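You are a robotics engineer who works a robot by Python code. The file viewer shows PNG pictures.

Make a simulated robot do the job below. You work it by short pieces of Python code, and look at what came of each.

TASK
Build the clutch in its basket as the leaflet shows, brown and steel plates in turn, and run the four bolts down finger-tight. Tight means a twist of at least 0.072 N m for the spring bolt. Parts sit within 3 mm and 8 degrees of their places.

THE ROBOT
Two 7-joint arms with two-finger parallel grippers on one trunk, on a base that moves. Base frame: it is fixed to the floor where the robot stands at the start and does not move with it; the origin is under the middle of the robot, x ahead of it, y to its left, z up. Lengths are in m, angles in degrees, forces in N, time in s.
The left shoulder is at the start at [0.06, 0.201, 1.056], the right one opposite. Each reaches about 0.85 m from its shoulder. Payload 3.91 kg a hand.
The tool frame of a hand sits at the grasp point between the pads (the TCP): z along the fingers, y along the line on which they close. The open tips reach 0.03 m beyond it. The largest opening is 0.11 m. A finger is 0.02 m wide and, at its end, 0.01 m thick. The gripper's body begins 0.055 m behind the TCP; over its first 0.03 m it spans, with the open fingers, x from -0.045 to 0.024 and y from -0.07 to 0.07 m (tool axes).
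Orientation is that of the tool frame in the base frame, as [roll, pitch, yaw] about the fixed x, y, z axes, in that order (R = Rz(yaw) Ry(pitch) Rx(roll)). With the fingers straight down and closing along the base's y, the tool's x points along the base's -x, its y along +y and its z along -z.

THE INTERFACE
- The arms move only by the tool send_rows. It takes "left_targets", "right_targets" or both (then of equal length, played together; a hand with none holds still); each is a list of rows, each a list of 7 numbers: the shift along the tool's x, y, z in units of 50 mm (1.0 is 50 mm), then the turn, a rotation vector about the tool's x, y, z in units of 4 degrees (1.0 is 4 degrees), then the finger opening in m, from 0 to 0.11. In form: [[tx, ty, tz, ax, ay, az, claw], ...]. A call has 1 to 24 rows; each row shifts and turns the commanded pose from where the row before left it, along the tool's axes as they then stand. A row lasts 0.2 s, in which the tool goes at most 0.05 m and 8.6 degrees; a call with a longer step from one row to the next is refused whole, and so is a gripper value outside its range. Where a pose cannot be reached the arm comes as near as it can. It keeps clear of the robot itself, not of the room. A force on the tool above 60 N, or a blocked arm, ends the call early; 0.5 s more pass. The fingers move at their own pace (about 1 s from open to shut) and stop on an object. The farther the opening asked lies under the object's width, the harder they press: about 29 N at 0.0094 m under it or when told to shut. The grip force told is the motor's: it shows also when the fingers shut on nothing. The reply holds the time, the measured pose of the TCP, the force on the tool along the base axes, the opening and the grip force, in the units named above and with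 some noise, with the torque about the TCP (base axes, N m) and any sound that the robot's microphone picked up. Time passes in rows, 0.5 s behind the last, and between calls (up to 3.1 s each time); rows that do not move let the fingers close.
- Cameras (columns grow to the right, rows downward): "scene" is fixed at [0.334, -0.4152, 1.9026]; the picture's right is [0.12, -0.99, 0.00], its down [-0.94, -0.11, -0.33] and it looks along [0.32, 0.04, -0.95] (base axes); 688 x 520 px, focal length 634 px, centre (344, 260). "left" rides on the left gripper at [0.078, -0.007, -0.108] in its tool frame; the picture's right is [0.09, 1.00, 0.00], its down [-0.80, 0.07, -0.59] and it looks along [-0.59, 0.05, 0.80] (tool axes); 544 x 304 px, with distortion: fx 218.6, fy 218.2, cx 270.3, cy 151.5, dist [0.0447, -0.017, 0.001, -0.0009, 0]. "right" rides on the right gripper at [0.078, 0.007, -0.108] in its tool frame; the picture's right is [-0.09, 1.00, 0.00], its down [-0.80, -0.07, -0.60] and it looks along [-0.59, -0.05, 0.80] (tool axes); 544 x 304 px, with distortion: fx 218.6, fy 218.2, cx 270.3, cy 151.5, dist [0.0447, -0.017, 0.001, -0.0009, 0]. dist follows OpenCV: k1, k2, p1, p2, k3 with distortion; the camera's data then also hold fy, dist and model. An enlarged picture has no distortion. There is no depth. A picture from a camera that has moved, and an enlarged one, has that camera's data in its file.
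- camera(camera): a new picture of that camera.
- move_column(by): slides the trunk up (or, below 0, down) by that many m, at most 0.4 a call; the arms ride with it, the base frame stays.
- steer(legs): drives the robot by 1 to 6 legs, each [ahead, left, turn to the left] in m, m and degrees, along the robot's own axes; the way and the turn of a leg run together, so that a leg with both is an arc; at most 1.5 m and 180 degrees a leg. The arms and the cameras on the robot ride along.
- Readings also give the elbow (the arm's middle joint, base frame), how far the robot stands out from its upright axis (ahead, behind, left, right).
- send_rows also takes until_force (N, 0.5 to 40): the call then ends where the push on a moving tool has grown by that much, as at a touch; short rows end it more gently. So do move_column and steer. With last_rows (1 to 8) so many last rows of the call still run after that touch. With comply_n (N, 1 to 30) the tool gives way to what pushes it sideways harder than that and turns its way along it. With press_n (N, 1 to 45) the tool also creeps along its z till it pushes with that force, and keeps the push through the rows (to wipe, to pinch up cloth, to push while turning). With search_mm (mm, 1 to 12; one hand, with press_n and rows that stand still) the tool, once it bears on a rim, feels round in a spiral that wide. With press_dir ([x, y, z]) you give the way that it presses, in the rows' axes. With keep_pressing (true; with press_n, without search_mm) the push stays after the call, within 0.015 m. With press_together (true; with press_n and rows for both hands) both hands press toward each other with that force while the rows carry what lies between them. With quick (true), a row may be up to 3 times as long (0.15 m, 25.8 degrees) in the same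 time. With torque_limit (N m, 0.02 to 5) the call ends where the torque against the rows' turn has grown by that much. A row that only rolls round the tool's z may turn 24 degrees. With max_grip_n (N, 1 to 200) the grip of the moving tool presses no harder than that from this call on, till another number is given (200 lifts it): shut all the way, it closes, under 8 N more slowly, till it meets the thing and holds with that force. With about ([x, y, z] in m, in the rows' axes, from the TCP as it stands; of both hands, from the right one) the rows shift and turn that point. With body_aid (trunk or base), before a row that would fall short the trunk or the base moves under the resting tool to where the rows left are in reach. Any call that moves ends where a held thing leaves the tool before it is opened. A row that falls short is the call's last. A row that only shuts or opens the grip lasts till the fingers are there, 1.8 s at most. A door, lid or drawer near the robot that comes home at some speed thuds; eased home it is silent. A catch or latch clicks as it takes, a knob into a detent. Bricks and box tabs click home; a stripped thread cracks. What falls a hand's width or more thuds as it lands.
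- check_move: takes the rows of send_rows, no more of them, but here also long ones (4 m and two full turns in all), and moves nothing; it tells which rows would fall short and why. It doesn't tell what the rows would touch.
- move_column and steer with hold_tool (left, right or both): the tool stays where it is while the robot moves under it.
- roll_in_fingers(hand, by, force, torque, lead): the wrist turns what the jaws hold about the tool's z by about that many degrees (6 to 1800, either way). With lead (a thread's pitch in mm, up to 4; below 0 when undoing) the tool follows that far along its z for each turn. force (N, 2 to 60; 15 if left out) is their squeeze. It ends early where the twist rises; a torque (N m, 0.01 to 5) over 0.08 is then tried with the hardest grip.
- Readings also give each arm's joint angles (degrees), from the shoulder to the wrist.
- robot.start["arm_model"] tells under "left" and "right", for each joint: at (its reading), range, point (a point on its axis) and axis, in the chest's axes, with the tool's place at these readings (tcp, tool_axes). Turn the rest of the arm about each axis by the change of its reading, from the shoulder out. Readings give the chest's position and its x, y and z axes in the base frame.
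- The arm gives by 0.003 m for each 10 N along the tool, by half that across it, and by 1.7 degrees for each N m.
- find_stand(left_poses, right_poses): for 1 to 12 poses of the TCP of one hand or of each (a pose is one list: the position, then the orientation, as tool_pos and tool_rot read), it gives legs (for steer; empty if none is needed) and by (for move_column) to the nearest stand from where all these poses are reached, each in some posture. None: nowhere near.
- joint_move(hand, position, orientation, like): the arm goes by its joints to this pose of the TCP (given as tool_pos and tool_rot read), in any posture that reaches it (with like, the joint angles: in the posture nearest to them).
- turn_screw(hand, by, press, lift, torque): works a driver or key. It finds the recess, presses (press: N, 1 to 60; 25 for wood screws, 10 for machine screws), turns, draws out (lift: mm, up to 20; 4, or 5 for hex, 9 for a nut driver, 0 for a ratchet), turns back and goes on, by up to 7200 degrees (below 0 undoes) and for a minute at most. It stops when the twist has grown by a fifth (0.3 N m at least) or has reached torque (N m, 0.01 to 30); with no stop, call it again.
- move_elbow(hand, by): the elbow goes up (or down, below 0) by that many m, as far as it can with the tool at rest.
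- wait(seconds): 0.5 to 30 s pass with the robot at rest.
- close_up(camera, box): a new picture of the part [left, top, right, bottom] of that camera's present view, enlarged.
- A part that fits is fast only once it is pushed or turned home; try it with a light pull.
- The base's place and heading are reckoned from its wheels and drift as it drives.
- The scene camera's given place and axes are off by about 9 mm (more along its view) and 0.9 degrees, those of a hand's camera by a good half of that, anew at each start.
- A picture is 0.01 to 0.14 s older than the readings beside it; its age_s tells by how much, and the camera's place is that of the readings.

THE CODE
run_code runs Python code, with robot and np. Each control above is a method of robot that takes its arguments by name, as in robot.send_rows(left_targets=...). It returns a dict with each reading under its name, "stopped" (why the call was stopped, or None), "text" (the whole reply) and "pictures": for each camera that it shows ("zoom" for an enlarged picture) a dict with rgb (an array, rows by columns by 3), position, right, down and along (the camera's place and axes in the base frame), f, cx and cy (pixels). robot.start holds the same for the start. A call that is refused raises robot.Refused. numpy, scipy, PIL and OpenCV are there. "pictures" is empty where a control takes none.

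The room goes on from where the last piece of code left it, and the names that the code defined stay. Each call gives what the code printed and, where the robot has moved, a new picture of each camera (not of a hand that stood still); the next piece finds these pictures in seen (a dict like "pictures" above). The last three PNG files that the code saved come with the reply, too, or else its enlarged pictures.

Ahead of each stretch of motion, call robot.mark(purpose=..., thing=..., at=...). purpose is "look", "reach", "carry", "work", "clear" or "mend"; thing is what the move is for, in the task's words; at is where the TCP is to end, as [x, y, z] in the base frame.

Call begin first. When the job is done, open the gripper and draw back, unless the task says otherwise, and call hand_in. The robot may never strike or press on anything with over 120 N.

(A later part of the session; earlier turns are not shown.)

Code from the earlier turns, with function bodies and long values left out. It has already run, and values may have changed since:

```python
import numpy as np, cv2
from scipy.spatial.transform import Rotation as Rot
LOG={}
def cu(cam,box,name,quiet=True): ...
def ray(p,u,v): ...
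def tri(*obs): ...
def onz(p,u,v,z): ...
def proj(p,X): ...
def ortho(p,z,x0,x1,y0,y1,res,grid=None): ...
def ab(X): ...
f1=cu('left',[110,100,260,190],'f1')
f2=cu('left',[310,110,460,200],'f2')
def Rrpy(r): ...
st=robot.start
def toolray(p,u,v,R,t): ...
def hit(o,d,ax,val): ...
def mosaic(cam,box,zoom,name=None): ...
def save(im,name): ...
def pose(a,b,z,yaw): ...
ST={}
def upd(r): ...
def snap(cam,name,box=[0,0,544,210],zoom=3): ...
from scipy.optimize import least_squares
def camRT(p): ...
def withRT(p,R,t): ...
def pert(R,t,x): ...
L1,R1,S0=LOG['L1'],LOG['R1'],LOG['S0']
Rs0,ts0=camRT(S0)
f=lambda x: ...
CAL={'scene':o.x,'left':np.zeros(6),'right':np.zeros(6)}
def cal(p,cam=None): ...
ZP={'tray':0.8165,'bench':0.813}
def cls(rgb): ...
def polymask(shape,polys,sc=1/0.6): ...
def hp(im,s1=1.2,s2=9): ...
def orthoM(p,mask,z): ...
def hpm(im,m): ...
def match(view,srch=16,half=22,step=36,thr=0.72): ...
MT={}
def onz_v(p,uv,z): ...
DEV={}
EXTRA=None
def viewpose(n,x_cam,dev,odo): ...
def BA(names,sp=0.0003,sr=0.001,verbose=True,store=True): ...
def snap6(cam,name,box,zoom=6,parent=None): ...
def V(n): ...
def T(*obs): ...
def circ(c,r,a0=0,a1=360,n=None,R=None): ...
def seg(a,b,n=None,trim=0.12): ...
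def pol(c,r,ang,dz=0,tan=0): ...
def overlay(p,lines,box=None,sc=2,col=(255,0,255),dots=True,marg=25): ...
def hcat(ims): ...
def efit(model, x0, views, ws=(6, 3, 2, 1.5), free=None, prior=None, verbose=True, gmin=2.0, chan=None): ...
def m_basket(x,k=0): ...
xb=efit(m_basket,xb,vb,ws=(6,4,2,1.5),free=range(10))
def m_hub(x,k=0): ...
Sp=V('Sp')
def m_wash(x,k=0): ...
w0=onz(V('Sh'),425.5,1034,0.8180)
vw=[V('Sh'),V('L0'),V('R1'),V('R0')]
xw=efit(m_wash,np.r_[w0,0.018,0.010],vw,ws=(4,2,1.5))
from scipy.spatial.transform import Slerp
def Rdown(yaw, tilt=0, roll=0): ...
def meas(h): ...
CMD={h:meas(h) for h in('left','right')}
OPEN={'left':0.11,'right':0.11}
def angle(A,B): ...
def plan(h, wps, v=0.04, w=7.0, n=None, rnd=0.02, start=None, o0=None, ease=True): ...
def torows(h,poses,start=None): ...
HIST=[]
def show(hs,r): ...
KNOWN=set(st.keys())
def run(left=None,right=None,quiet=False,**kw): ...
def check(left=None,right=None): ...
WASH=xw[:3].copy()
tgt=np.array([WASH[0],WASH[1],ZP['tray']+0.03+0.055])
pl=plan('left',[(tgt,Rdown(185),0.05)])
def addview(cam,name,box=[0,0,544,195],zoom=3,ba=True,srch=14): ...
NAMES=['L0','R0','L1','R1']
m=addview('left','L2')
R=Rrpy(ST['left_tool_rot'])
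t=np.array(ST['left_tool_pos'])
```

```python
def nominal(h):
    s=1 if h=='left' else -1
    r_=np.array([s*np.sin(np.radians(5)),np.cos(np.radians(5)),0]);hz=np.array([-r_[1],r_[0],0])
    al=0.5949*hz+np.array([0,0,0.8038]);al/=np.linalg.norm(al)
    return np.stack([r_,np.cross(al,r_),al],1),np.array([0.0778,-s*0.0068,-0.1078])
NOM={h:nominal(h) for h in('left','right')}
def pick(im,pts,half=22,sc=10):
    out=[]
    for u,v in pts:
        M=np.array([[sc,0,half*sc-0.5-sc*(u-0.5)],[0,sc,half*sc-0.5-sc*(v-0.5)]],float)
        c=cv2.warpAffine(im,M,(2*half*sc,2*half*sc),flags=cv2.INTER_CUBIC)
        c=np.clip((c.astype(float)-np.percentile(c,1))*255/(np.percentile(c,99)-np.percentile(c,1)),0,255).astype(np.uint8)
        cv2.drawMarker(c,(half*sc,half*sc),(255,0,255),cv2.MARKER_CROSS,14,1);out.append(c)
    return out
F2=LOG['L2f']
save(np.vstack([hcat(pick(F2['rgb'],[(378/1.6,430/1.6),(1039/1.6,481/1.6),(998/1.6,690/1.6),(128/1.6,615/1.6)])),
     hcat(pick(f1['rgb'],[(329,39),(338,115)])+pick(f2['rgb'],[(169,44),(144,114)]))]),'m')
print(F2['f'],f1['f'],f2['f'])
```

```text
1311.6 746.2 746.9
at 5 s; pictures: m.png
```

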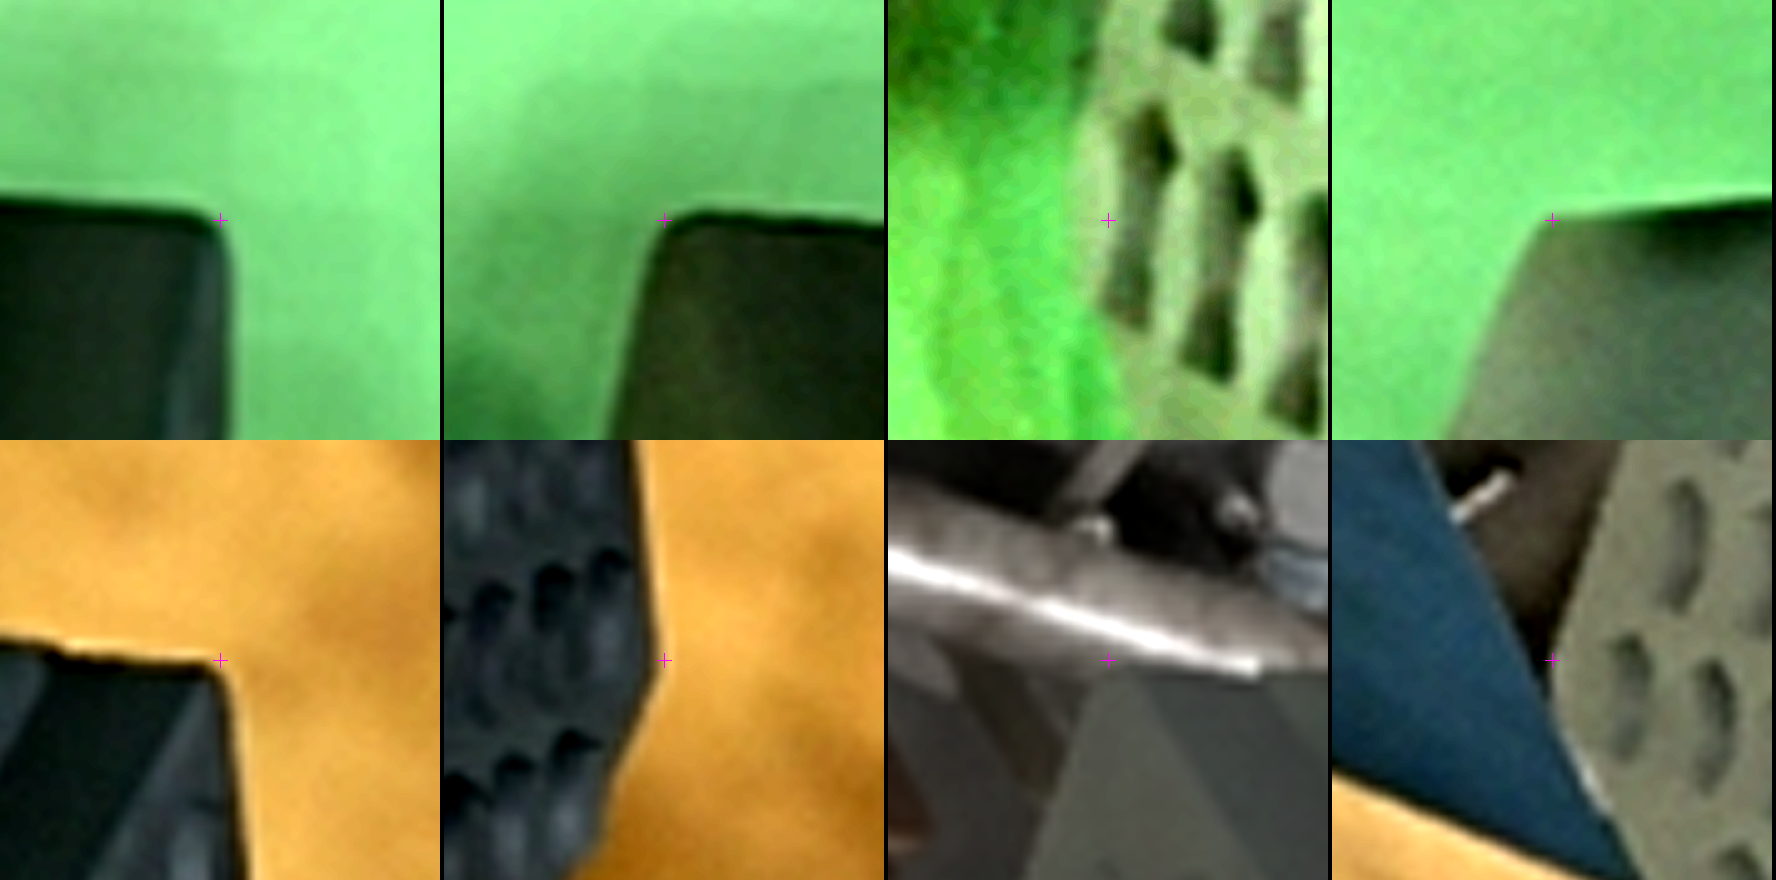

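```python
def intool(p,h,x):
    return withRT(p,*pert(*NOM[h],x))
FO={'left':[(F2,-1,1,0.05,(378/1.6+0.6,430/1.6-0.8),1),(F2,1,1,0.05,(1039/1.6+0.2,481/1.6-1),1),(F2,1,-1,0.05,(998/1.6-4.5,690/1.6-0.5),3),
    (f1,-1,1,0.11,(329.4,39.7),0.7),(f1,-1,-1,0.11,(337.6,116),1.5),(f2,1,1,0.11,(168.8,44.8),0.7),(f2,1,-1,0.11,(143.7,118),1.5)],'right':[]}
def fres(h,x,g):
    return np.concatenate([(proj(intool(p,h,x),[sx*g[0],sy*(op/2+g[1]),g[2]])[0]-uv)/s for p,sy,sx,op,uv,s in FO[h]])
f=lambda y:np.r_[fres('left',y[:6],y[6:]),(y[3:6]-CAL['left'][3:])/[0.001,0.0025,0.003],(y[8]-0.03)/0.0003]
o=least_squares(f,np.r_[CAL['left'],0.01,0.0005,0.03],x_scale=0.001);print(o.x*1e3,np.sqrt(np.diag(np.linalg.inv(o.jac.T@o.jac)))*1e3,o.fun)
```

```text
[ -6.2814  -0.8944 -10.3206   5.3177   1.5792   2.1342   9.7379   0.6231  30.    ] [0.4235 0.279  0.7704 0.9994 2.3646 1.4149 0.1333 0.1797 0.3   ] [ 0.0879  0.3328  0.0204  0.4097  0.2287 -0.2623 -0.0526 -0.4017 -0.1778  0.768   0.0077 -0.4965 -0.2241 -0.5977  0.0158 -0.0397 -0.7219 -0.    ]
at 5 s; pictures: none, as the robot has not moved
```

```python
CAL['g']=np.array([0.00974,0.0006,0.029]);TOUCH=[]
def BA(names,sp=0.0004,sr=0.001,verbose=True,store=True,nmax=90):
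    MM={n:MT[n][np.random.RandomState(0).permutation(len(MT[n]))[:nmax]] for n in names}
    def unpack(x): return x[:6],{'left':x[6:12],'right':x[12:18]},x[18:20],x[20:23],x[23:26],x[26:].reshape(-1,6)
    def res(x,parts=False):
        xs,xc,z,odo,g,dev=unpack(x);Sc=withRT(S0,*pert(Rs0,ts0,xs));out=[]
        for n,d in zip(names,dev):
            M=MM[n];zz=z[M[:,4].astype(int)];X=onz_v(Sc,M[:,:2],zz)
            v=viewpose(n,xc[LOG[n]['cam']],d,odo)
            out.append(((onz_v(v,M[:,2:4],zz)-X)[:,:2]/0.00012).ravel())
        if parts: return out
        out=[o/np.sqrt(1+(o/2)**2)**0.9*0.7 for o in out]
        pri=[xs[:3]/0.009,xs[3:]/0.016,odo/np.array([0.01,0.01,0.02]),(dev/np.r_[[sp]*3,[sr]*3]).ravel(),[(g[2]-0.03)/0.002]]+[xc[h]/np.r_[[0.005]*3,[0.007]*3] for h in xc]
        pri+=[fres(h,xc[h],g) for h in xc if FO[h]]
        if EXTRA: pri.append(EXTRA(xs,xc,z))
        return np.concatenate(out+pri)
    x0=np.r_[CAL['scene'],CAL['left'],CAL['right'],ZP['tray'],ZP['bench'],CAL['odo'],CAL['g'],np.concatenate([DEV.get(n,np.zeros(6)) for n in names])]
    o=least_squares(res,x0,x_scale=0.001,max_nfev=40)
    xs,xc,z,odo,g,dev=unpack(o.x);sd=np.sqrt(np.diag(np.linalg.inv(o.jac.T@o.jac)))
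    if verbose:
        print('scene',xs*1000,'\n  sd',sd[:6]*1000);print('left',xc['left']*1000,'\n  sd',sd[6:12]*1000);print('right',xc['right']*1000,'\n  sd',sd[12:18]*1000);print('z',z,sd[18:20]*1000,'odo',odo*1000,'g',g*1e3,sd[23:26]*1e3)
        for n,d,rr in zip(names,dev,res(o.x,True)): print(n,np.round(d*1000,2),'med resid mm %.3f'%(np.median(abs(rr))*0.12),len(rr)//2)
    if store:
        CAL.update(scene=xs,left=xc['left'],right=xc['right'],odo=odo,g=g);ZP.update(tray=float(z[0]),bench=float(z[1]))
        for n,d in zip(names,dev): DEV[n]=d
    return o
MT['L2']=match(V('L2'),srch=8,step=24,thr=0.8)
o=BA(NAMES)
def toolpose(n):
    h=LOG[n]['cam'];Rc,tc=camRT(V(n));Rm,tm=pert(*NOM[h],CAL[h]);R=Rc@Rm.T;return tc-R@tm,R
def rpy(R): return Rot.from_matrix(R).as_euler('xyz',degrees=True)
p,R=toolpose('L2');print(p,rpy(R),'cmd',CMD['left'][0],rpy(CMD['left'][1]))
w0=onz(V('Sh'),425.5,1034,ZP['tray']+0.0015)
xw=efit(m_wash,np.r_[w0,0.018,0.010],[V('Sh'),V('L0'),V('R1'),V('L2f')],ws=(4,2,1.5));print(xw*1e3,'thick',xw[2]-ZP['tray'])
print('washer in tool',R.T@(xw[:3]-p)*1e3)
```

```text
scene [ -1.7258   4.6559   0.7531 -19.5048  15.4754   3.352 ] 
  sd [0.924  1.0643 2.2662 0.7974 0.8836 1.408 ]
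left [-6.6102 -1.435  -9.4733  5.2562  3.5588  1.8736] 
  sd [0.178  1.0304 1.487  0.717  1.0342 1.1414]
right [-4.6567 -3.5122 -1.4319  3.0453 -3.725  -1.6537] 
  sd [0.7846 1.1704 1.5864 0.7902 1.1536 1.362 ]
z [0.82  0.816] [1.8758 1.8778] odo [-1.6771  0.1415  1.9453] g [ 9.7278  0.5977 30.8677] [0.1317 0.1735 1.7207]
L0 [ 0.18 -0.03 -0.4  -1.11  0.59 -0.37] med resid mm 0.044 90
R0 [-0.19  0.03  0.29 -0.01  0.29  0.85] med resid mm 0.059 90
L1 [ 0.    0.26 -0.07  0.75 -0.23 -0.16] med resid mm 0.050 90
R1 [ 0.13 -0.11 -0.3  -0.12 -0.21 -0.86] med resid mm 0.060 90
L2 [-0.13 -0.15  0.48  0.57 -0.46  0.62] med resid mm 0.079 90
[ 0.5019 -0.4086  0.8994] [-179.8374    0.0717 -174.7708] cmd [ 0.5036 -0.4099  0.9017] [ 180.    0. -175.]
fit: n 393, med 0.29 px, inliers 0.82
[ 496.9845 -412.9989  821.7835   17.9878    9.5836] thick 0.0017343222306079875
washer in tool [ 5.3551 -3.7563 77.6562]
at 5 s; pictures: none, as the robot has not moved
```

```python
def sync(n):
    h=LOG[n]['cam'];CMD[h]=toolpose(n);return CMD[h]
sync('L2');TIP=CAL['g'][2]
tgt=np.array([xw[0],xw[1],ZP['tray']+TIP])
robot.mark(purpose='reach',thing='washer',at=list(tgt))
r=run(left=plan('left',[(tgt+[0,0,0.025],Rdown(185),0.046),(tgt+[0,0,0.003],None,None)],v=0.02))
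r=run(left=plan('left',[(tgt+[0,0,-0.002],None,None)],n=7,ease=False),until_force=2.5)
print(r['text'])
m=addview('left','L3',ba=False);print(len(MT['L3']))
def locate(n,verbose=True,it=1):
    for k in range(it+1):
        M=MT[n];zz=np.array([ZP['tray'],ZP['bench']])[M[:,4].astype(int)];X=onz_v(cal(S0),M[:,:2],zz)
        def f(d):
            e=((onz_v(viewpose(n,CAL[LOG[n]['cam']],d,CAL['odo']),M[:,2:4],zz)-X)[:,:2]/0.00012).ravel()
            return np.r_[e/np.sqrt(1+(e/2)**2)**0.9*0.7,d/np.r_[[0.0006]*3,[0.0015]*3]]
        o=least_squares(f,DEV.get(n,np.zeros(6)),x_scale=0.001);DEV[n]=o.x
        if k<it and len(M)<60: MT[n]=match(V(n),srch=6,step=20,thr=0.8)
        else: break
    sd=np.sqrt(np.diag(np.linalg.inv(o.jac.T@o.jac)));p,R=toolpose(n)
    if verbose: print(n,'n',len(M),'dev',np.round(o.x*1e3,2),'sd',np.round(sd*1e3,2),'tool',np.round(p*1e3,2),np.round(rpy(R),2))
    return p,R
p,R=locate('L3');print('tip over tray mm',(p[2]-TIP-ZP['tray'])*1e3,'washer in tool',R.T@(xw[:3]-p)*1e3)
snap6('left','L3f',[215,90,345,170],parent='L3');save(cv2.resize(LOG['L3f']['rgb'],None,fx=1.6,fy=1.6,interpolation=cv2.INTER_CUBIC),'m')
```

```text
t 7.3 stopped: None {"left joints allow a turn about the tool's z of": [280.0, -120.0]}
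  left pos [0.4974, -0.4112, 0.8562] rot [179.8, 0.0, -175.2] F [-0.3, 0.0, -0.1] T [0.02, 0.01, 0.0] open 0.0458 grip 0.1 
    q [-55.6, 72.0, -6.2, 70.3, -7.5, 54.2, 82.1] elbow [0.4399, -0.1632, 1.2466] err [0.4 1.8 2.3] chest z 1.0553
t 9.1 stopped: stopped in row 7 (left hand): the force on the tool changed by as much as was asked; the commanded pose now lies on the row's line, as far along as the tool got {"left joints allow a turn about the tool's z of": [280.0, -120.0], 'stopped in row 7 (left hand)': "the force on the tool changed by as much as was asked; the commanded pose now lies on the row's line, as far along as the tool got"}
  left pos [0.4978, -0.4132, 0.8537] rot [179.8, 0.0, -175.2] F [-0.2, -0.3, -0.6] T [0.01, -0.01, 0.01] open 0.0458 grip 0.0 
    q [-55.6, 72.3, -6.3, 70.1, -7.5, 54.1, 82.0] elbow [0.4435, -0.165, 1.2415] err [0. 0. 0.] chest z 1.0553
t: 9.1
left_tool_pos: [0.4978, -0.4132, 0.8537]
left_tool_rot: [179.8, 0.0, -175.2]
left_force: [-0.2, -0.3, -0.6]
left_wrist_torque: [0.01, -0.01, 0.01]
left_opening: 0.0458
left_grasp_force: 0.0
left_joint angles: [-55.6, 72.3, -6.3, 70.1, -7.5, 54.1, 82.0]
left_elbow: [0.4435, -0.165, 1.2415]
right_tool_pos: [0.3457, -0.5721, 1.1353]
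right_tool_rot: [180.0, 0.0, 160.9]
right_force: [-0.2, 0.2, 0.5]
right_wrist_torque: [0.01, 0.0, 0.02]
right_opening: 0.11
right_grasp_force: 0.1
right_joint angles: [32.2, -10.3, 4.4, 97.8, -17.0, 83.2, -27.2]
right_elbow: [0.1288, -0.3463, 1.3771]
left joints allow a turn about the tool's z of: [280.0, -120.0]
trunk travel left (down, up): [-0.5, 0.09]
robot x, y, heading: [0.2199, -0.0748, -19.3]
stands out: [0.43, 0.287, 0.297, 0.498]
chest position: [0.2168, -0.0764, 1.0553]
chest axes: [[0.9449, -0.3274, -0.0012], [0.3274, 0.9449, 0.0016], [0.0006, -0.0019, 1.0]]
stopped in row 7 (left hand): the force on the tool changed by as much as was asked; the commanded pose now lies on the row's line, as far along as the tool got
24
L3 n 60 dev [ 1.64 -0.94 -0.37 -1.68 -1.19  1.05] sd [0.08 0.09 0.11 0.43 1.04 0.4 ] tool [ 497.6  -413.42  852.91] [ 179.87    0.01 -175.12]
tip over tray mm 1.9941072105630342 washer in tool [ 0.5888  0.4002 31.1283]
at 9 s; pictures: scene, left, m.png
```

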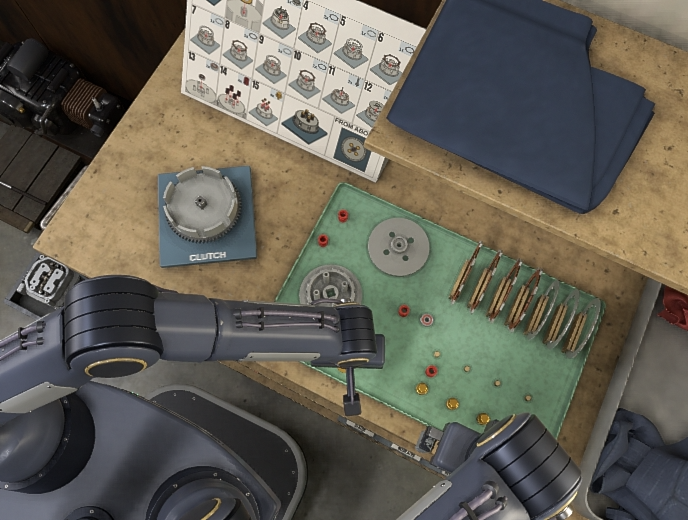

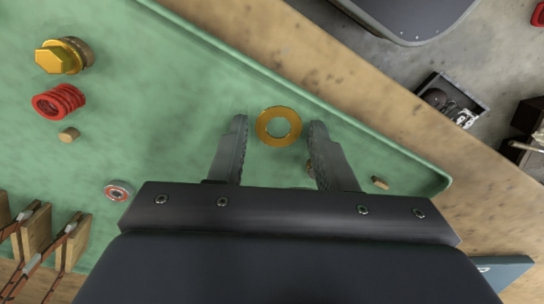

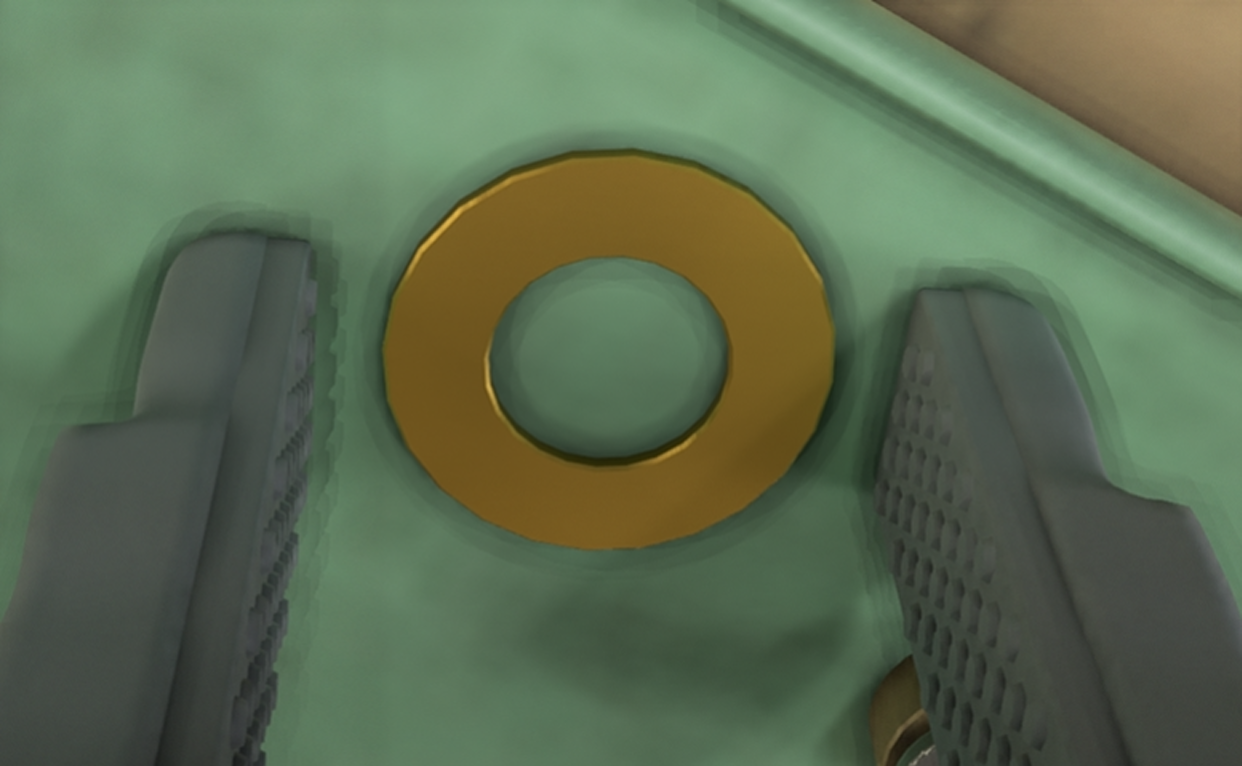

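```python
sync('L3')
def still(h,n,o=None): return [(CMD[h][0],CMD[h][1],OPEN[h] if o is None else o)]*n
r=run(left=still('left',4)+still('left',5,0.028),press_n=2,max_grip_n=14)
print(r['text'].split('\n')[-1])
m=addview('left','L4',ba=False);p,R=locate('L4');print('tip over tray mm',(p[2]-TIP-ZP['tray'])*1e3)
snap6('left','L4f',[230,100,330,155],parent='L4');save(cv2.resize(LOG['L4f']['rgb'],None,fx=2,fy=2,interpolation=cv2.INTER_CUBIC),'m')
```

```text
t 12.2 stopped: None {'left_mean force': [0.04, 0.61, 2.13], 'right_mean force': [0.1, 0.04, -0.1], "left joints allow a turn about the tool's z of": [280.0, -120.0]}
  left pos [0.4976, -0.4133, 0.8537] rot [179.9, 0.0, -175.2] F [-0.4, -0.2, -0.2] T [0.01, 0.04, -0.01] open 0.0325 grip 14.1 
    q [-55.6, 72.3, -6.3, 70.1, -7.4, 54.0, 82.1] elbow [0.4435, -0.165, 1.2415] err [0. 0. 0.] chest z 1.0552
chest axes: [[0.9449, -0.3274, -0.0012], [0.3274, 0.9449, 0.0017], [0.0006, -0.002, 1.0]]
L4 n 76 dev [ 1.65 -0.91 -0.4  -1.98 -1.41  0.77] sd [0.07 0.07 0.09 0.37 0.91 0.37] tool [ 497.4 -413.4  852.8] [ 179.95   -0.03 -175.04]
tip over tray mm 1.8822443697070756
at 12 s; pictures: scene, left, m.png
```

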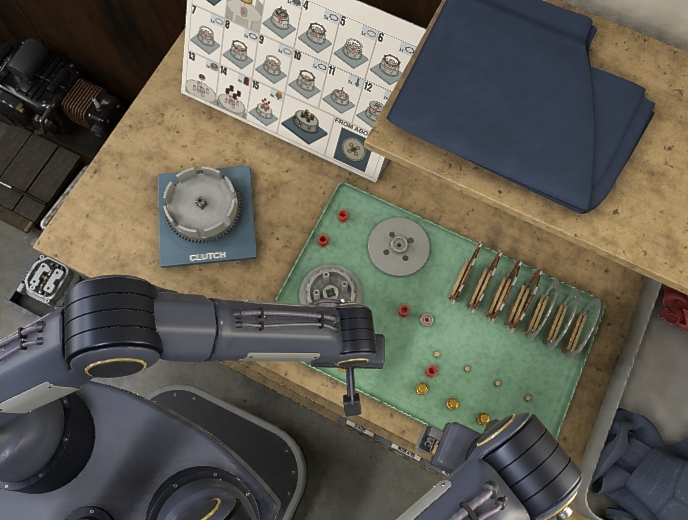

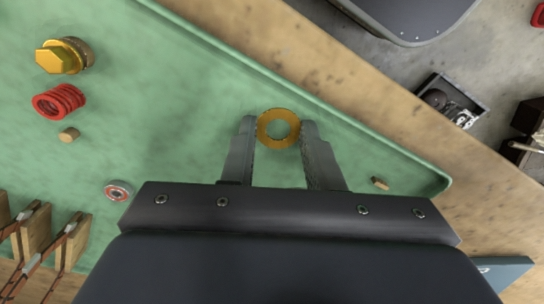

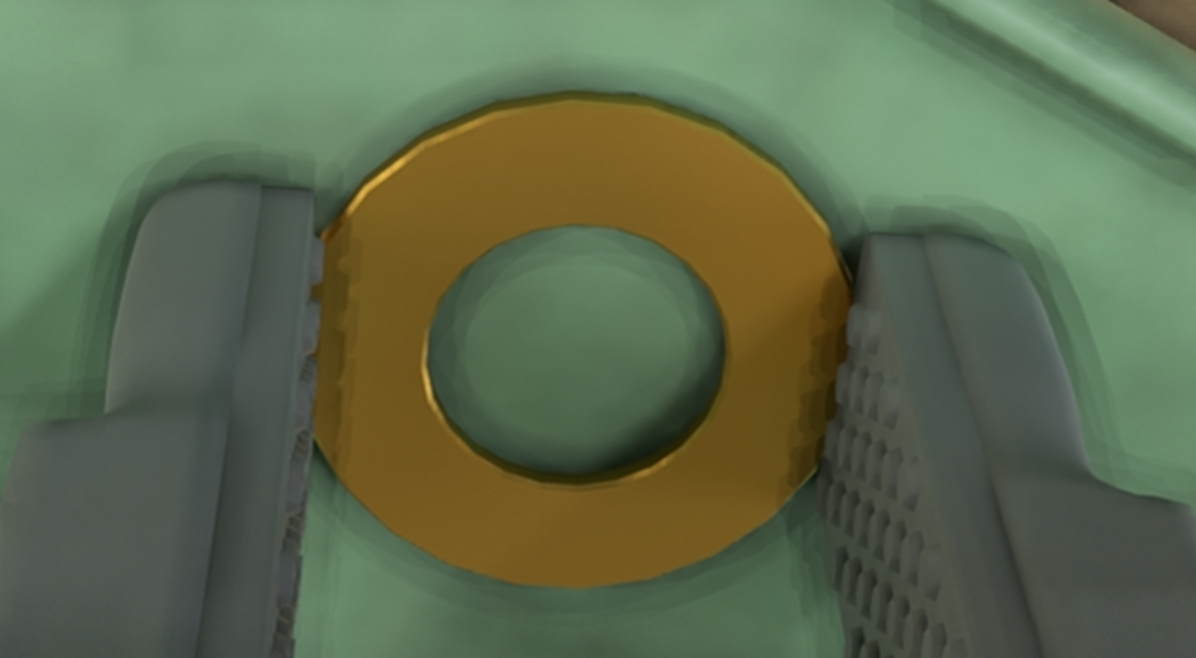

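```python
NAMES.append('L4')
o=BA(NAMES,sp=0.0008,sr=0.0013);TIP=CAL['g'][2]
def refit_basket(x,views):
    x=x.copy();X,e=T(('Sb',329.5,272.5),('L1b',478/1.5,529/1.5));d=X-np.r_[x[:2],x[7]]
    x[:2]+=d[:2]-0.0006;x[2]+=d[2]+0.0014;x[7]+=d[2]+0.0014
    return efit(m_basket,x,[V(n) for n in views],ws=(4,2,1.5),free=range(10))
xb=refit_basket(xb,['Sb','L1b']);print(xb*[1e3,1e3,1e3,1e3,1e3,1,1e3,1e3,1e3,1e3,1,1e3,1e3])
p,R=sync('L4')
tgt=np.array([xb[0],xb[1],xb[7]+0.033+0.012])
pl=plan('left',[(p+[0,0,0.085],None,None),(tgt+[-0.04,-0.045,0.03],Rdown(205),None),(tgt+[0,0,0.02],None,None),(tgt,None,None)],v=0.035,rnd=0.03)
check(left=pl);print(np.array([q[0] for q in pl]))
```

```text
scene [ -2.7776   5.0306   1.8406 -19.7103  16.1296   4.1846] 
  sd [1.0111 1.1618 2.7449 0.8059 0.9257 1.5632]
left [-6.4444 -1.4461 -9.4967  4.9163  2.5668  2.0567] 
  sd [0.1918 1.0343 1.4929 0.7889 1.1359 1.2313]
right [-3.8058 -3.879  -1.678   3.107  -4.3917 -0.9158] 
  sd [1.1145 1.308  1.7055 0.9816 1.3547 1.583 ]
z [0.8207 0.8167] [1.9841 1.9884] odo [-1.4923  0.057   1.962 ] g [ 9.7234  0.5816 30.7855] [0.1322 0.1749 1.7251]
L0 [ 0.06 -0.08 -0.53 -0.62  0.98 -0.67] med resid mm 0.043 90
R0 [-0.07  0.08  0.29 -0.07  0.33  0.78] med resid mm 0.059 90
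L1 [-0.51  0.31 -0.13  1.34 -0.05 -0.38] med resid mm 0.050 90
R1 [-0.09 -0.14 -0.31 -0.12 -0.22 -0.82] med resid mm 0.060 90
L2 [-0.6   0.29  0.75  1.15 -0.22  0.43] med resid mm 0.082 90
L4 [ 1.22 -0.45 -0.05 -1.38 -1.03  0.48] med resid mm 0.084 76
fit: n 570, med 0.25 px, inliers 0.89
[ 736.6571 -129.9934  890.3083   57.1869   61.5491 -167.3714    6.6941  882.4002    2.9365    7.043  -167.        2.        9.    ]
left 16 rows: every row is in reach
[[ 0.497  -0.4129  0.8654]
 [ 0.497  -0.4129  0.8929]
 [ 0.4973 -0.4125  0.926 ]
 [ 0.5111 -0.3961  0.9395]
 [ 0.5327 -0.3703  0.9416]
 [ 0.5543 -0.3446  0.9437]
 [ 0.5759 -0.3189  0.9458]
 [ 0.5975 -0.2931  0.9478]
 [ 0.6191 -0.2674  0.9499]
 [ 0.6407 -0.2417  0.952 ]
 [ 0.6623 -0.216   0.9541]
 [ 0.6839 -0.1902  0.9562]
 [ 0.7057 -0.1649  0.9551]
 [ 0.7275 -0.1402  0.9494]
 [ 0.7362 -0.1305  0.936 ]
 [ 0.7367 -0.13    0.9274]]
at 12 s; pictures: scene
```

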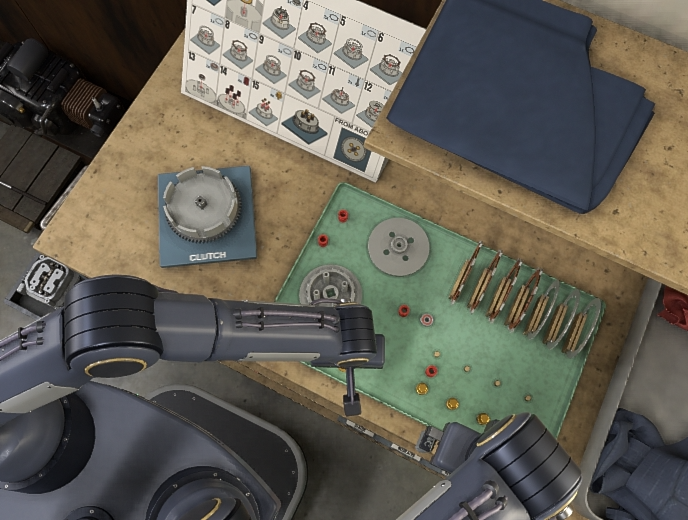

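```python
robot.mark(purpose='carry',thing='washer',at=[xb[0],xb[1],0.892])
r=run(left=pl)
m=addview('left','L5',ba=False);p,R=locate('L5')
snap6('left','L5f',[190,45,370,190],parent='L5');save(m,'m2');save(cv2.resize(LOG['L5f']['rgb'],None,fx=1.4,fy=1.4,interpolation=cv2.INTER_CUBIC),'m')
```

```text
t 15.7 stopped: None {"left joints allow a turn about the tool's z of": [270.0, -160.0]}
  left pos [0.7392, -0.1291, 0.9276] rot [179.9, 0.1, -155.3] F [0.9, 0.3, 1.2] T [-0.02, 0.02, -0.01] open 0.0325 grip 13.7 
    q [-25.4, 43.5, -18.2, 89.2, -9.1, 53.2, 61.1] elbow [0.5368, 0.0193, 1.323] err [2.5 0.9 0.2] chest z 1.0556
L5 n 122 dev [-0.05  0.16 -0.32  1.22 -1.13 -0.27] sd [0.07 0.07 0.04 0.27 0.38 0.16] tool [ 736.92 -128.72  927.42] [ 179.96    0.09 -155.15]
at 16 s; pictures: scene, left, m2.png, m.png
```

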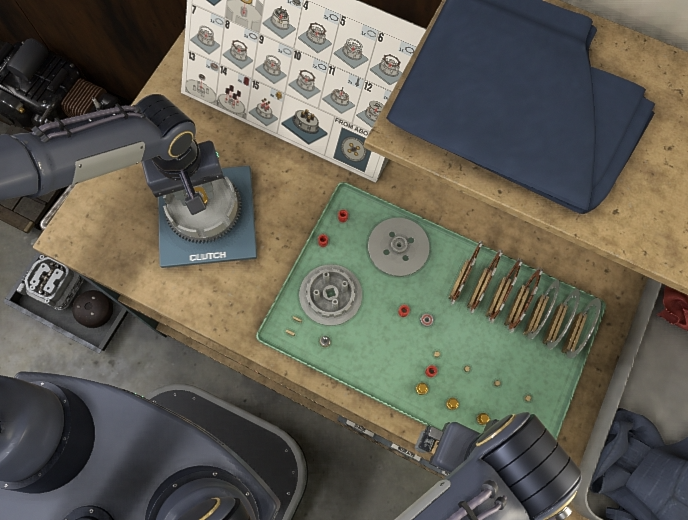

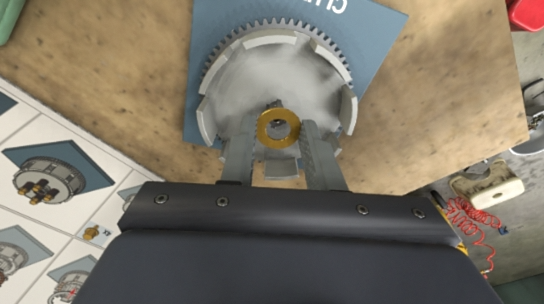

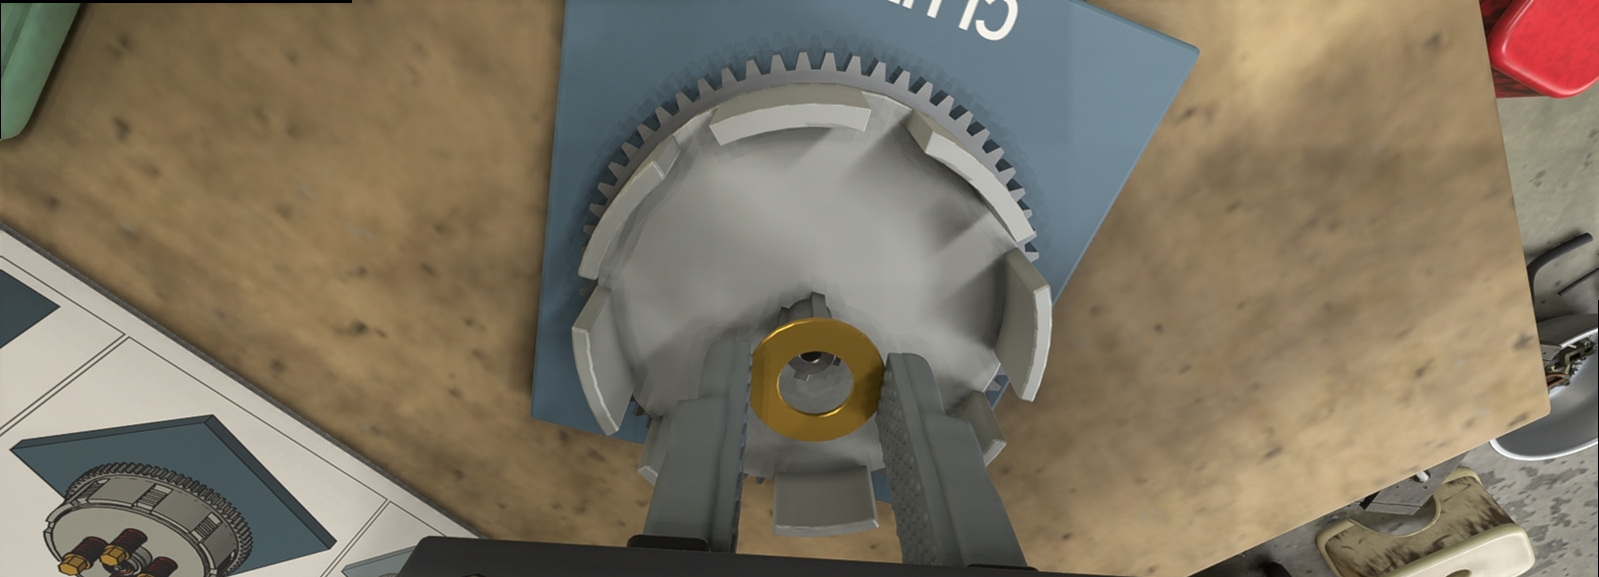

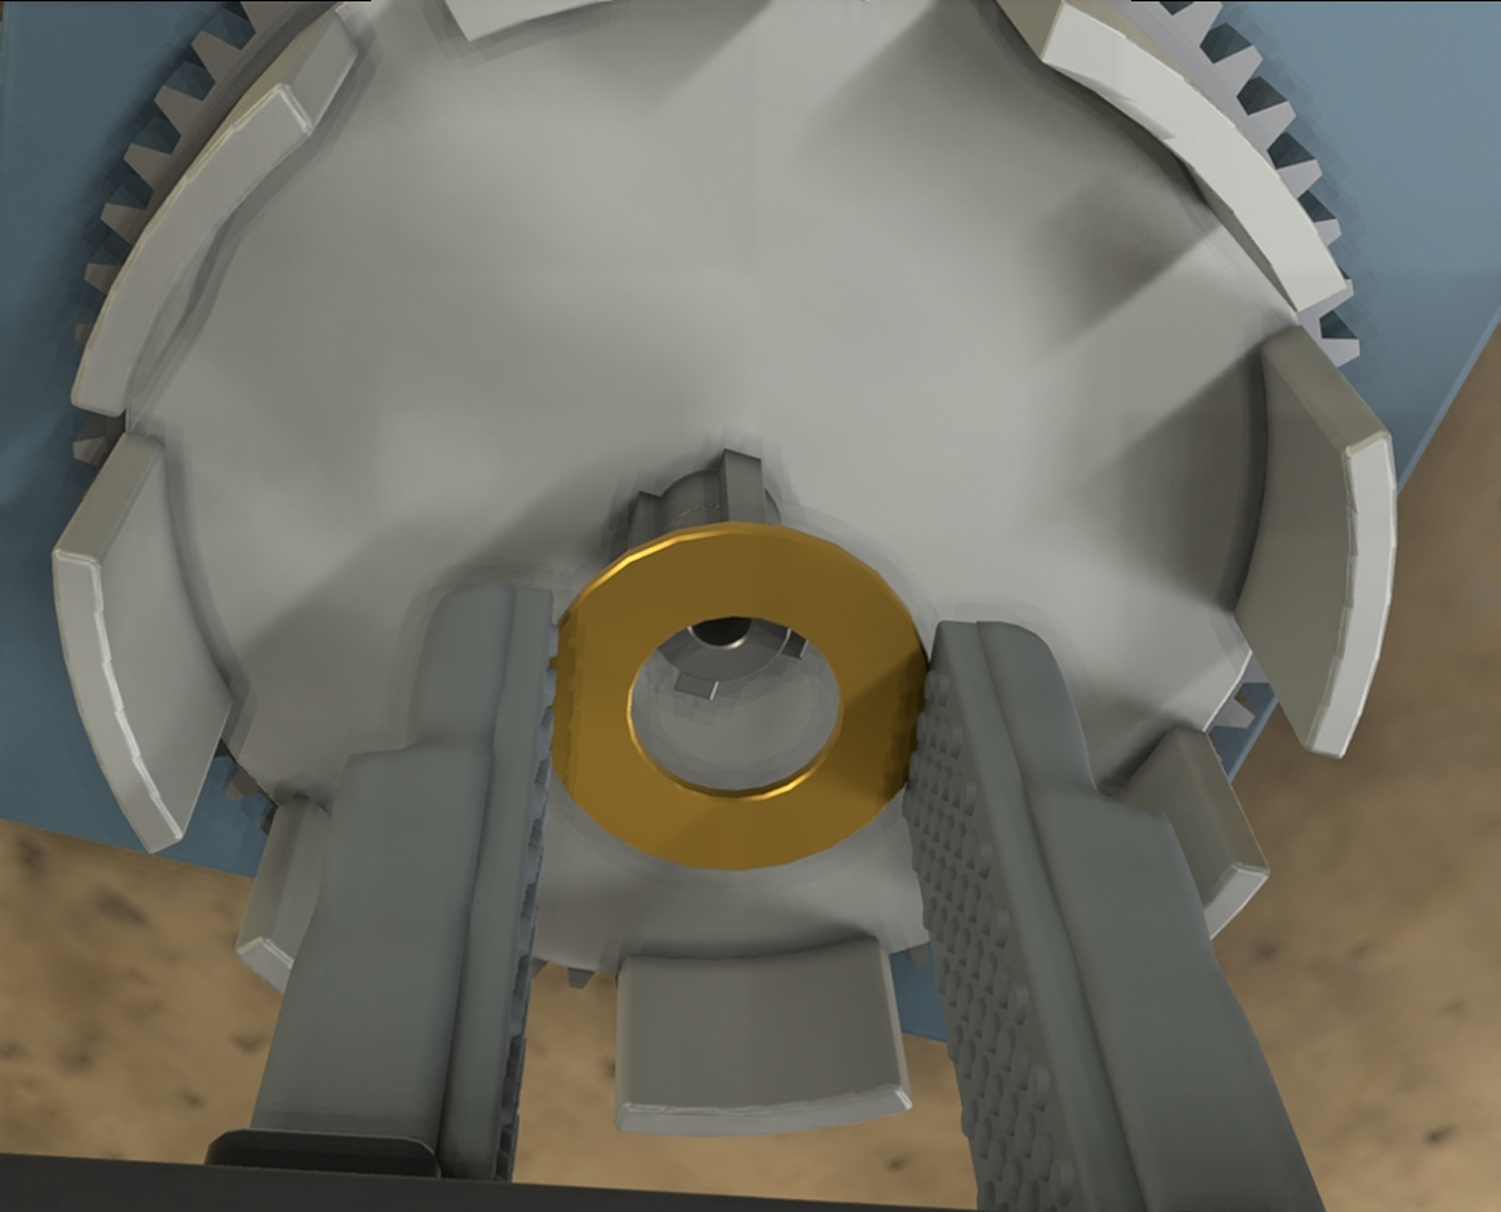

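```python
NAMES.append('L5')
o=BA(NAMES,sp=0.0008,sr=0.0013);TIP=CAL['g'][2]
xb=refit_basket(xb,['Sb','L1b','L5']);SC=[1e3,1e3,1e3,1e3,1e3,1,1e3,1e3,1e3,1e3,1,1e3,1e3];print(xb*SC)
# floor height and keys
def m_floor(x,k):
    zf,kr,kw,ka,zk=x;c=np.array([xb[0],xb[1],zf]);L=[];v=vv[k];az=np.degrees(np.arctan2(v['position'][1]-c[1],v['position'][0]-c[0]))
    for i in range(8):
        a=xb[5]+45*i+22.5
        if np.cos(np.radians(a-az))<-0.3: L.append(circ(c,xb[3],a-13,a+13,14))
    if k<2:
      for i in range(4):
        a=ka+90*i;ck=np.array([xb[0],xb[1],zk]);L.append(seg(pol(ck,kr,a,tan=-kw),pol(ck,kr,a,tan=kw),5,0.2))
        for s in(1,-1): L.append(seg(pol(ck,0.007,a,tan=s*kw),pol(ck,kr,a,tan=s*kw),3,0.25))
    return L
vv=[V('Sb'),V('L1b'),V('L5f')]
print(onz(V('L5f'),750/1.4,955/1.4,0.858)-[xb[0],xb[1],0])
xf=efit(m_floor,[0.8575,0.009,0.002,xb[5],xb[7]-0.0005],vv,ws=(5,3,1.5),gmin=1);print(xf)
save(hcat([overlay(v,m_floor(xf,k)+m_basket(xb),sc=s) for k,(v,s) in enumerate(zip(vv,(1.4,1.2,0.9)))]),'m')
def toolview(n): return intool(LOG[n],LOG[n]['cam'],CAL[LOG[n]['cam']])
def m_washT(x,k=0):
    R=Rot.from_rotvec([x[3],x[4],0]).as_matrix()
    return [circ(x[:3],0.018,125,235,30,R),circ(x[:3],0.018,-55,55,30,R),circ(x[:3],x[5],0,350,50,R)]
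xt=efit(m_washT,[0.0005,0,0.031,0,0,0.0096],[toolview('L5f')],ws=(6,3,2),free=[0,1,2,5]);print(xt*1e3)
save(overlay(toolview('L5f'),m_washT(xt),sc=3),'m2')
p,R=toolpose('L5');w=p+R@xt[:3];print('washer - shaft',(w-[xb[0],xb[1],xb[7]])*1e3)
```

```text
scene [ -2.6707   4.7662   2.1555 -19.9773  16.0414   4.2151] 
  sd [0.8914 1.0418 2.398  0.6887 0.7726 1.3631]
left [-6.4567 -1.49   -9.4823  4.6408  2.6278  2.1729] 
  sd [0.1712 1.0306 1.4898 0.689  1.0084 1.1252]
right [-3.7046 -3.8065 -1.6334  3.1981 -4.3901 -0.9143] 
  sd [1.0378 1.2993 1.6727 0.9716 1.2772 1.4784]
z [0.8208 0.8168] [1.9077 1.9103] odo [-1.425  -0.0564  1.9672] g [ 9.7226  0.5754 30.777 ] [0.1315 0.1717 1.722 ]
L0 [ 0.08 -0.1  -0.5  -0.77  1.3  -0.65] med resid mm 0.043 90
R0 [-0.08  0.1   0.3  -0.06  0.33  0.77] med resid mm 0.059 90
L1 [-0.49  0.23 -0.1   1.33  0.37 -0.33] med resid mm 0.051 90
R1 [-0.08 -0.16 -0.32 -0.13 -0.21 -0.82] med resid mm 0.060 90
L2 [-0.57  0.29  0.83  1.02 -0.06  0.5 ] med resid mm 0.081 90
L4 [ 1.25 -0.44  0.05 -1.47 -0.93  0.51] med resid mm 0.082 76
L5 [-0.1   0.07 -0.23  0.93 -0.7  -0.24] med resid mm 0.056 90
fit: n 824, med 0.28 px, inliers 0.88
[ 736.4556 -130.1554  890.5897   57.1512   61.4937 -167.382     6.6614  882.6606    2.9217    7.0083 -167.        2.        9.    ]
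[0.0502 0.0351 0.858 ]
fit: n 155, med 0.60 px, inliers 0.63
[   0.8576    0.0088    0.002  -168.547     0.8823]
fit: n 64, med 0.27 px, inliers 0.89
[-1.187   0.1682 32.6298  0.      0.      9.6278]
washer - shaft [ 1.4266  2.0209 12.2103]
at 16 s; pictures: m2.png
```

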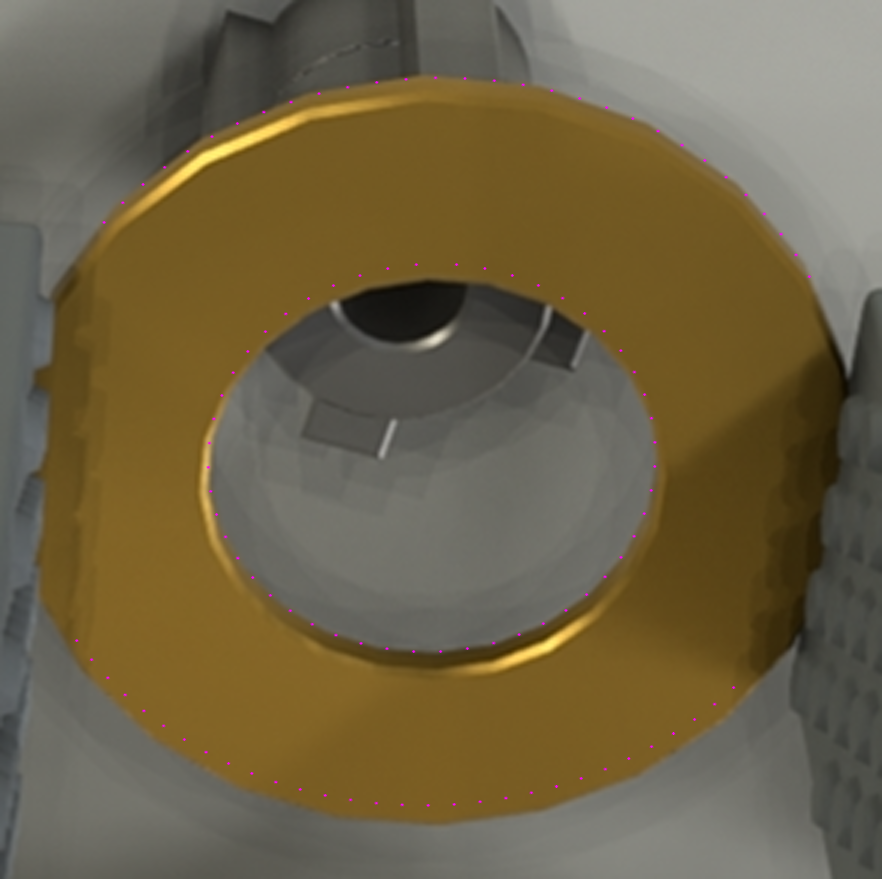

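```python
def m_washT(x,k=0):
    R=Rot.from_rotvec([x[3],x[4],0]).as_matrix();c=np.array(x[:3]);t=c-R[:,2]*x[6]   # c: bottom face, tool frame
    return [circ(t,x[7],125,235,30,R),circ(c,x[7],-55,55,30,R),circ(t,x[5],-80,80,25,R),circ(c,x[5],100,260,25,R)]
p4,R4=toolpose('L4');zt=(p4[2]-ZP['tray']);print(zt)
x4=efit(m_washT,[-0.0005,0,zt,0,0,0.0096,0.002,0.018],[toolview('L4f')],ws=(6,3,2),free=[0,1,5,6,7]);print(x4*1e3)
xt=efit(m_washT,x4,[toolview('L5f')],ws=(4,3,2),free=[0,1,2,4]);print(xt*1e3)
save(hcat([overlay(toolview('L4f'),m_washT(x4),sc=2.5),overlay(toolview('L5f'),m_washT(xt),sc=2.5)]),'m2')
p,R=toolpose('L5');w=p+R@xt[:3];print('washer - shaft',(w-[xb[0],xb[1],xb[7]])*1e3)
save(overlay(vv[2],m_floor(xf,2)+m_basket(xb),box=[0,0,1070,860],sc=1.3),'m')
```

```text
0.032401317010013475
fit: n 102, med 0.31 px, inliers 0.86
[-0.9043  0.144  32.4013  0.      0.      9.6922  1.6606 17.8834]
fit: n 110, med 0.27 px, inliers 0.94
[-0.7326  0.0657 31.957   0.      8.2727  9.6922  1.6606 17.8834]
washer - shaft [ 1.0568  1.7364 12.8827]
at 16 s; pictures: m2.png, m.png
```

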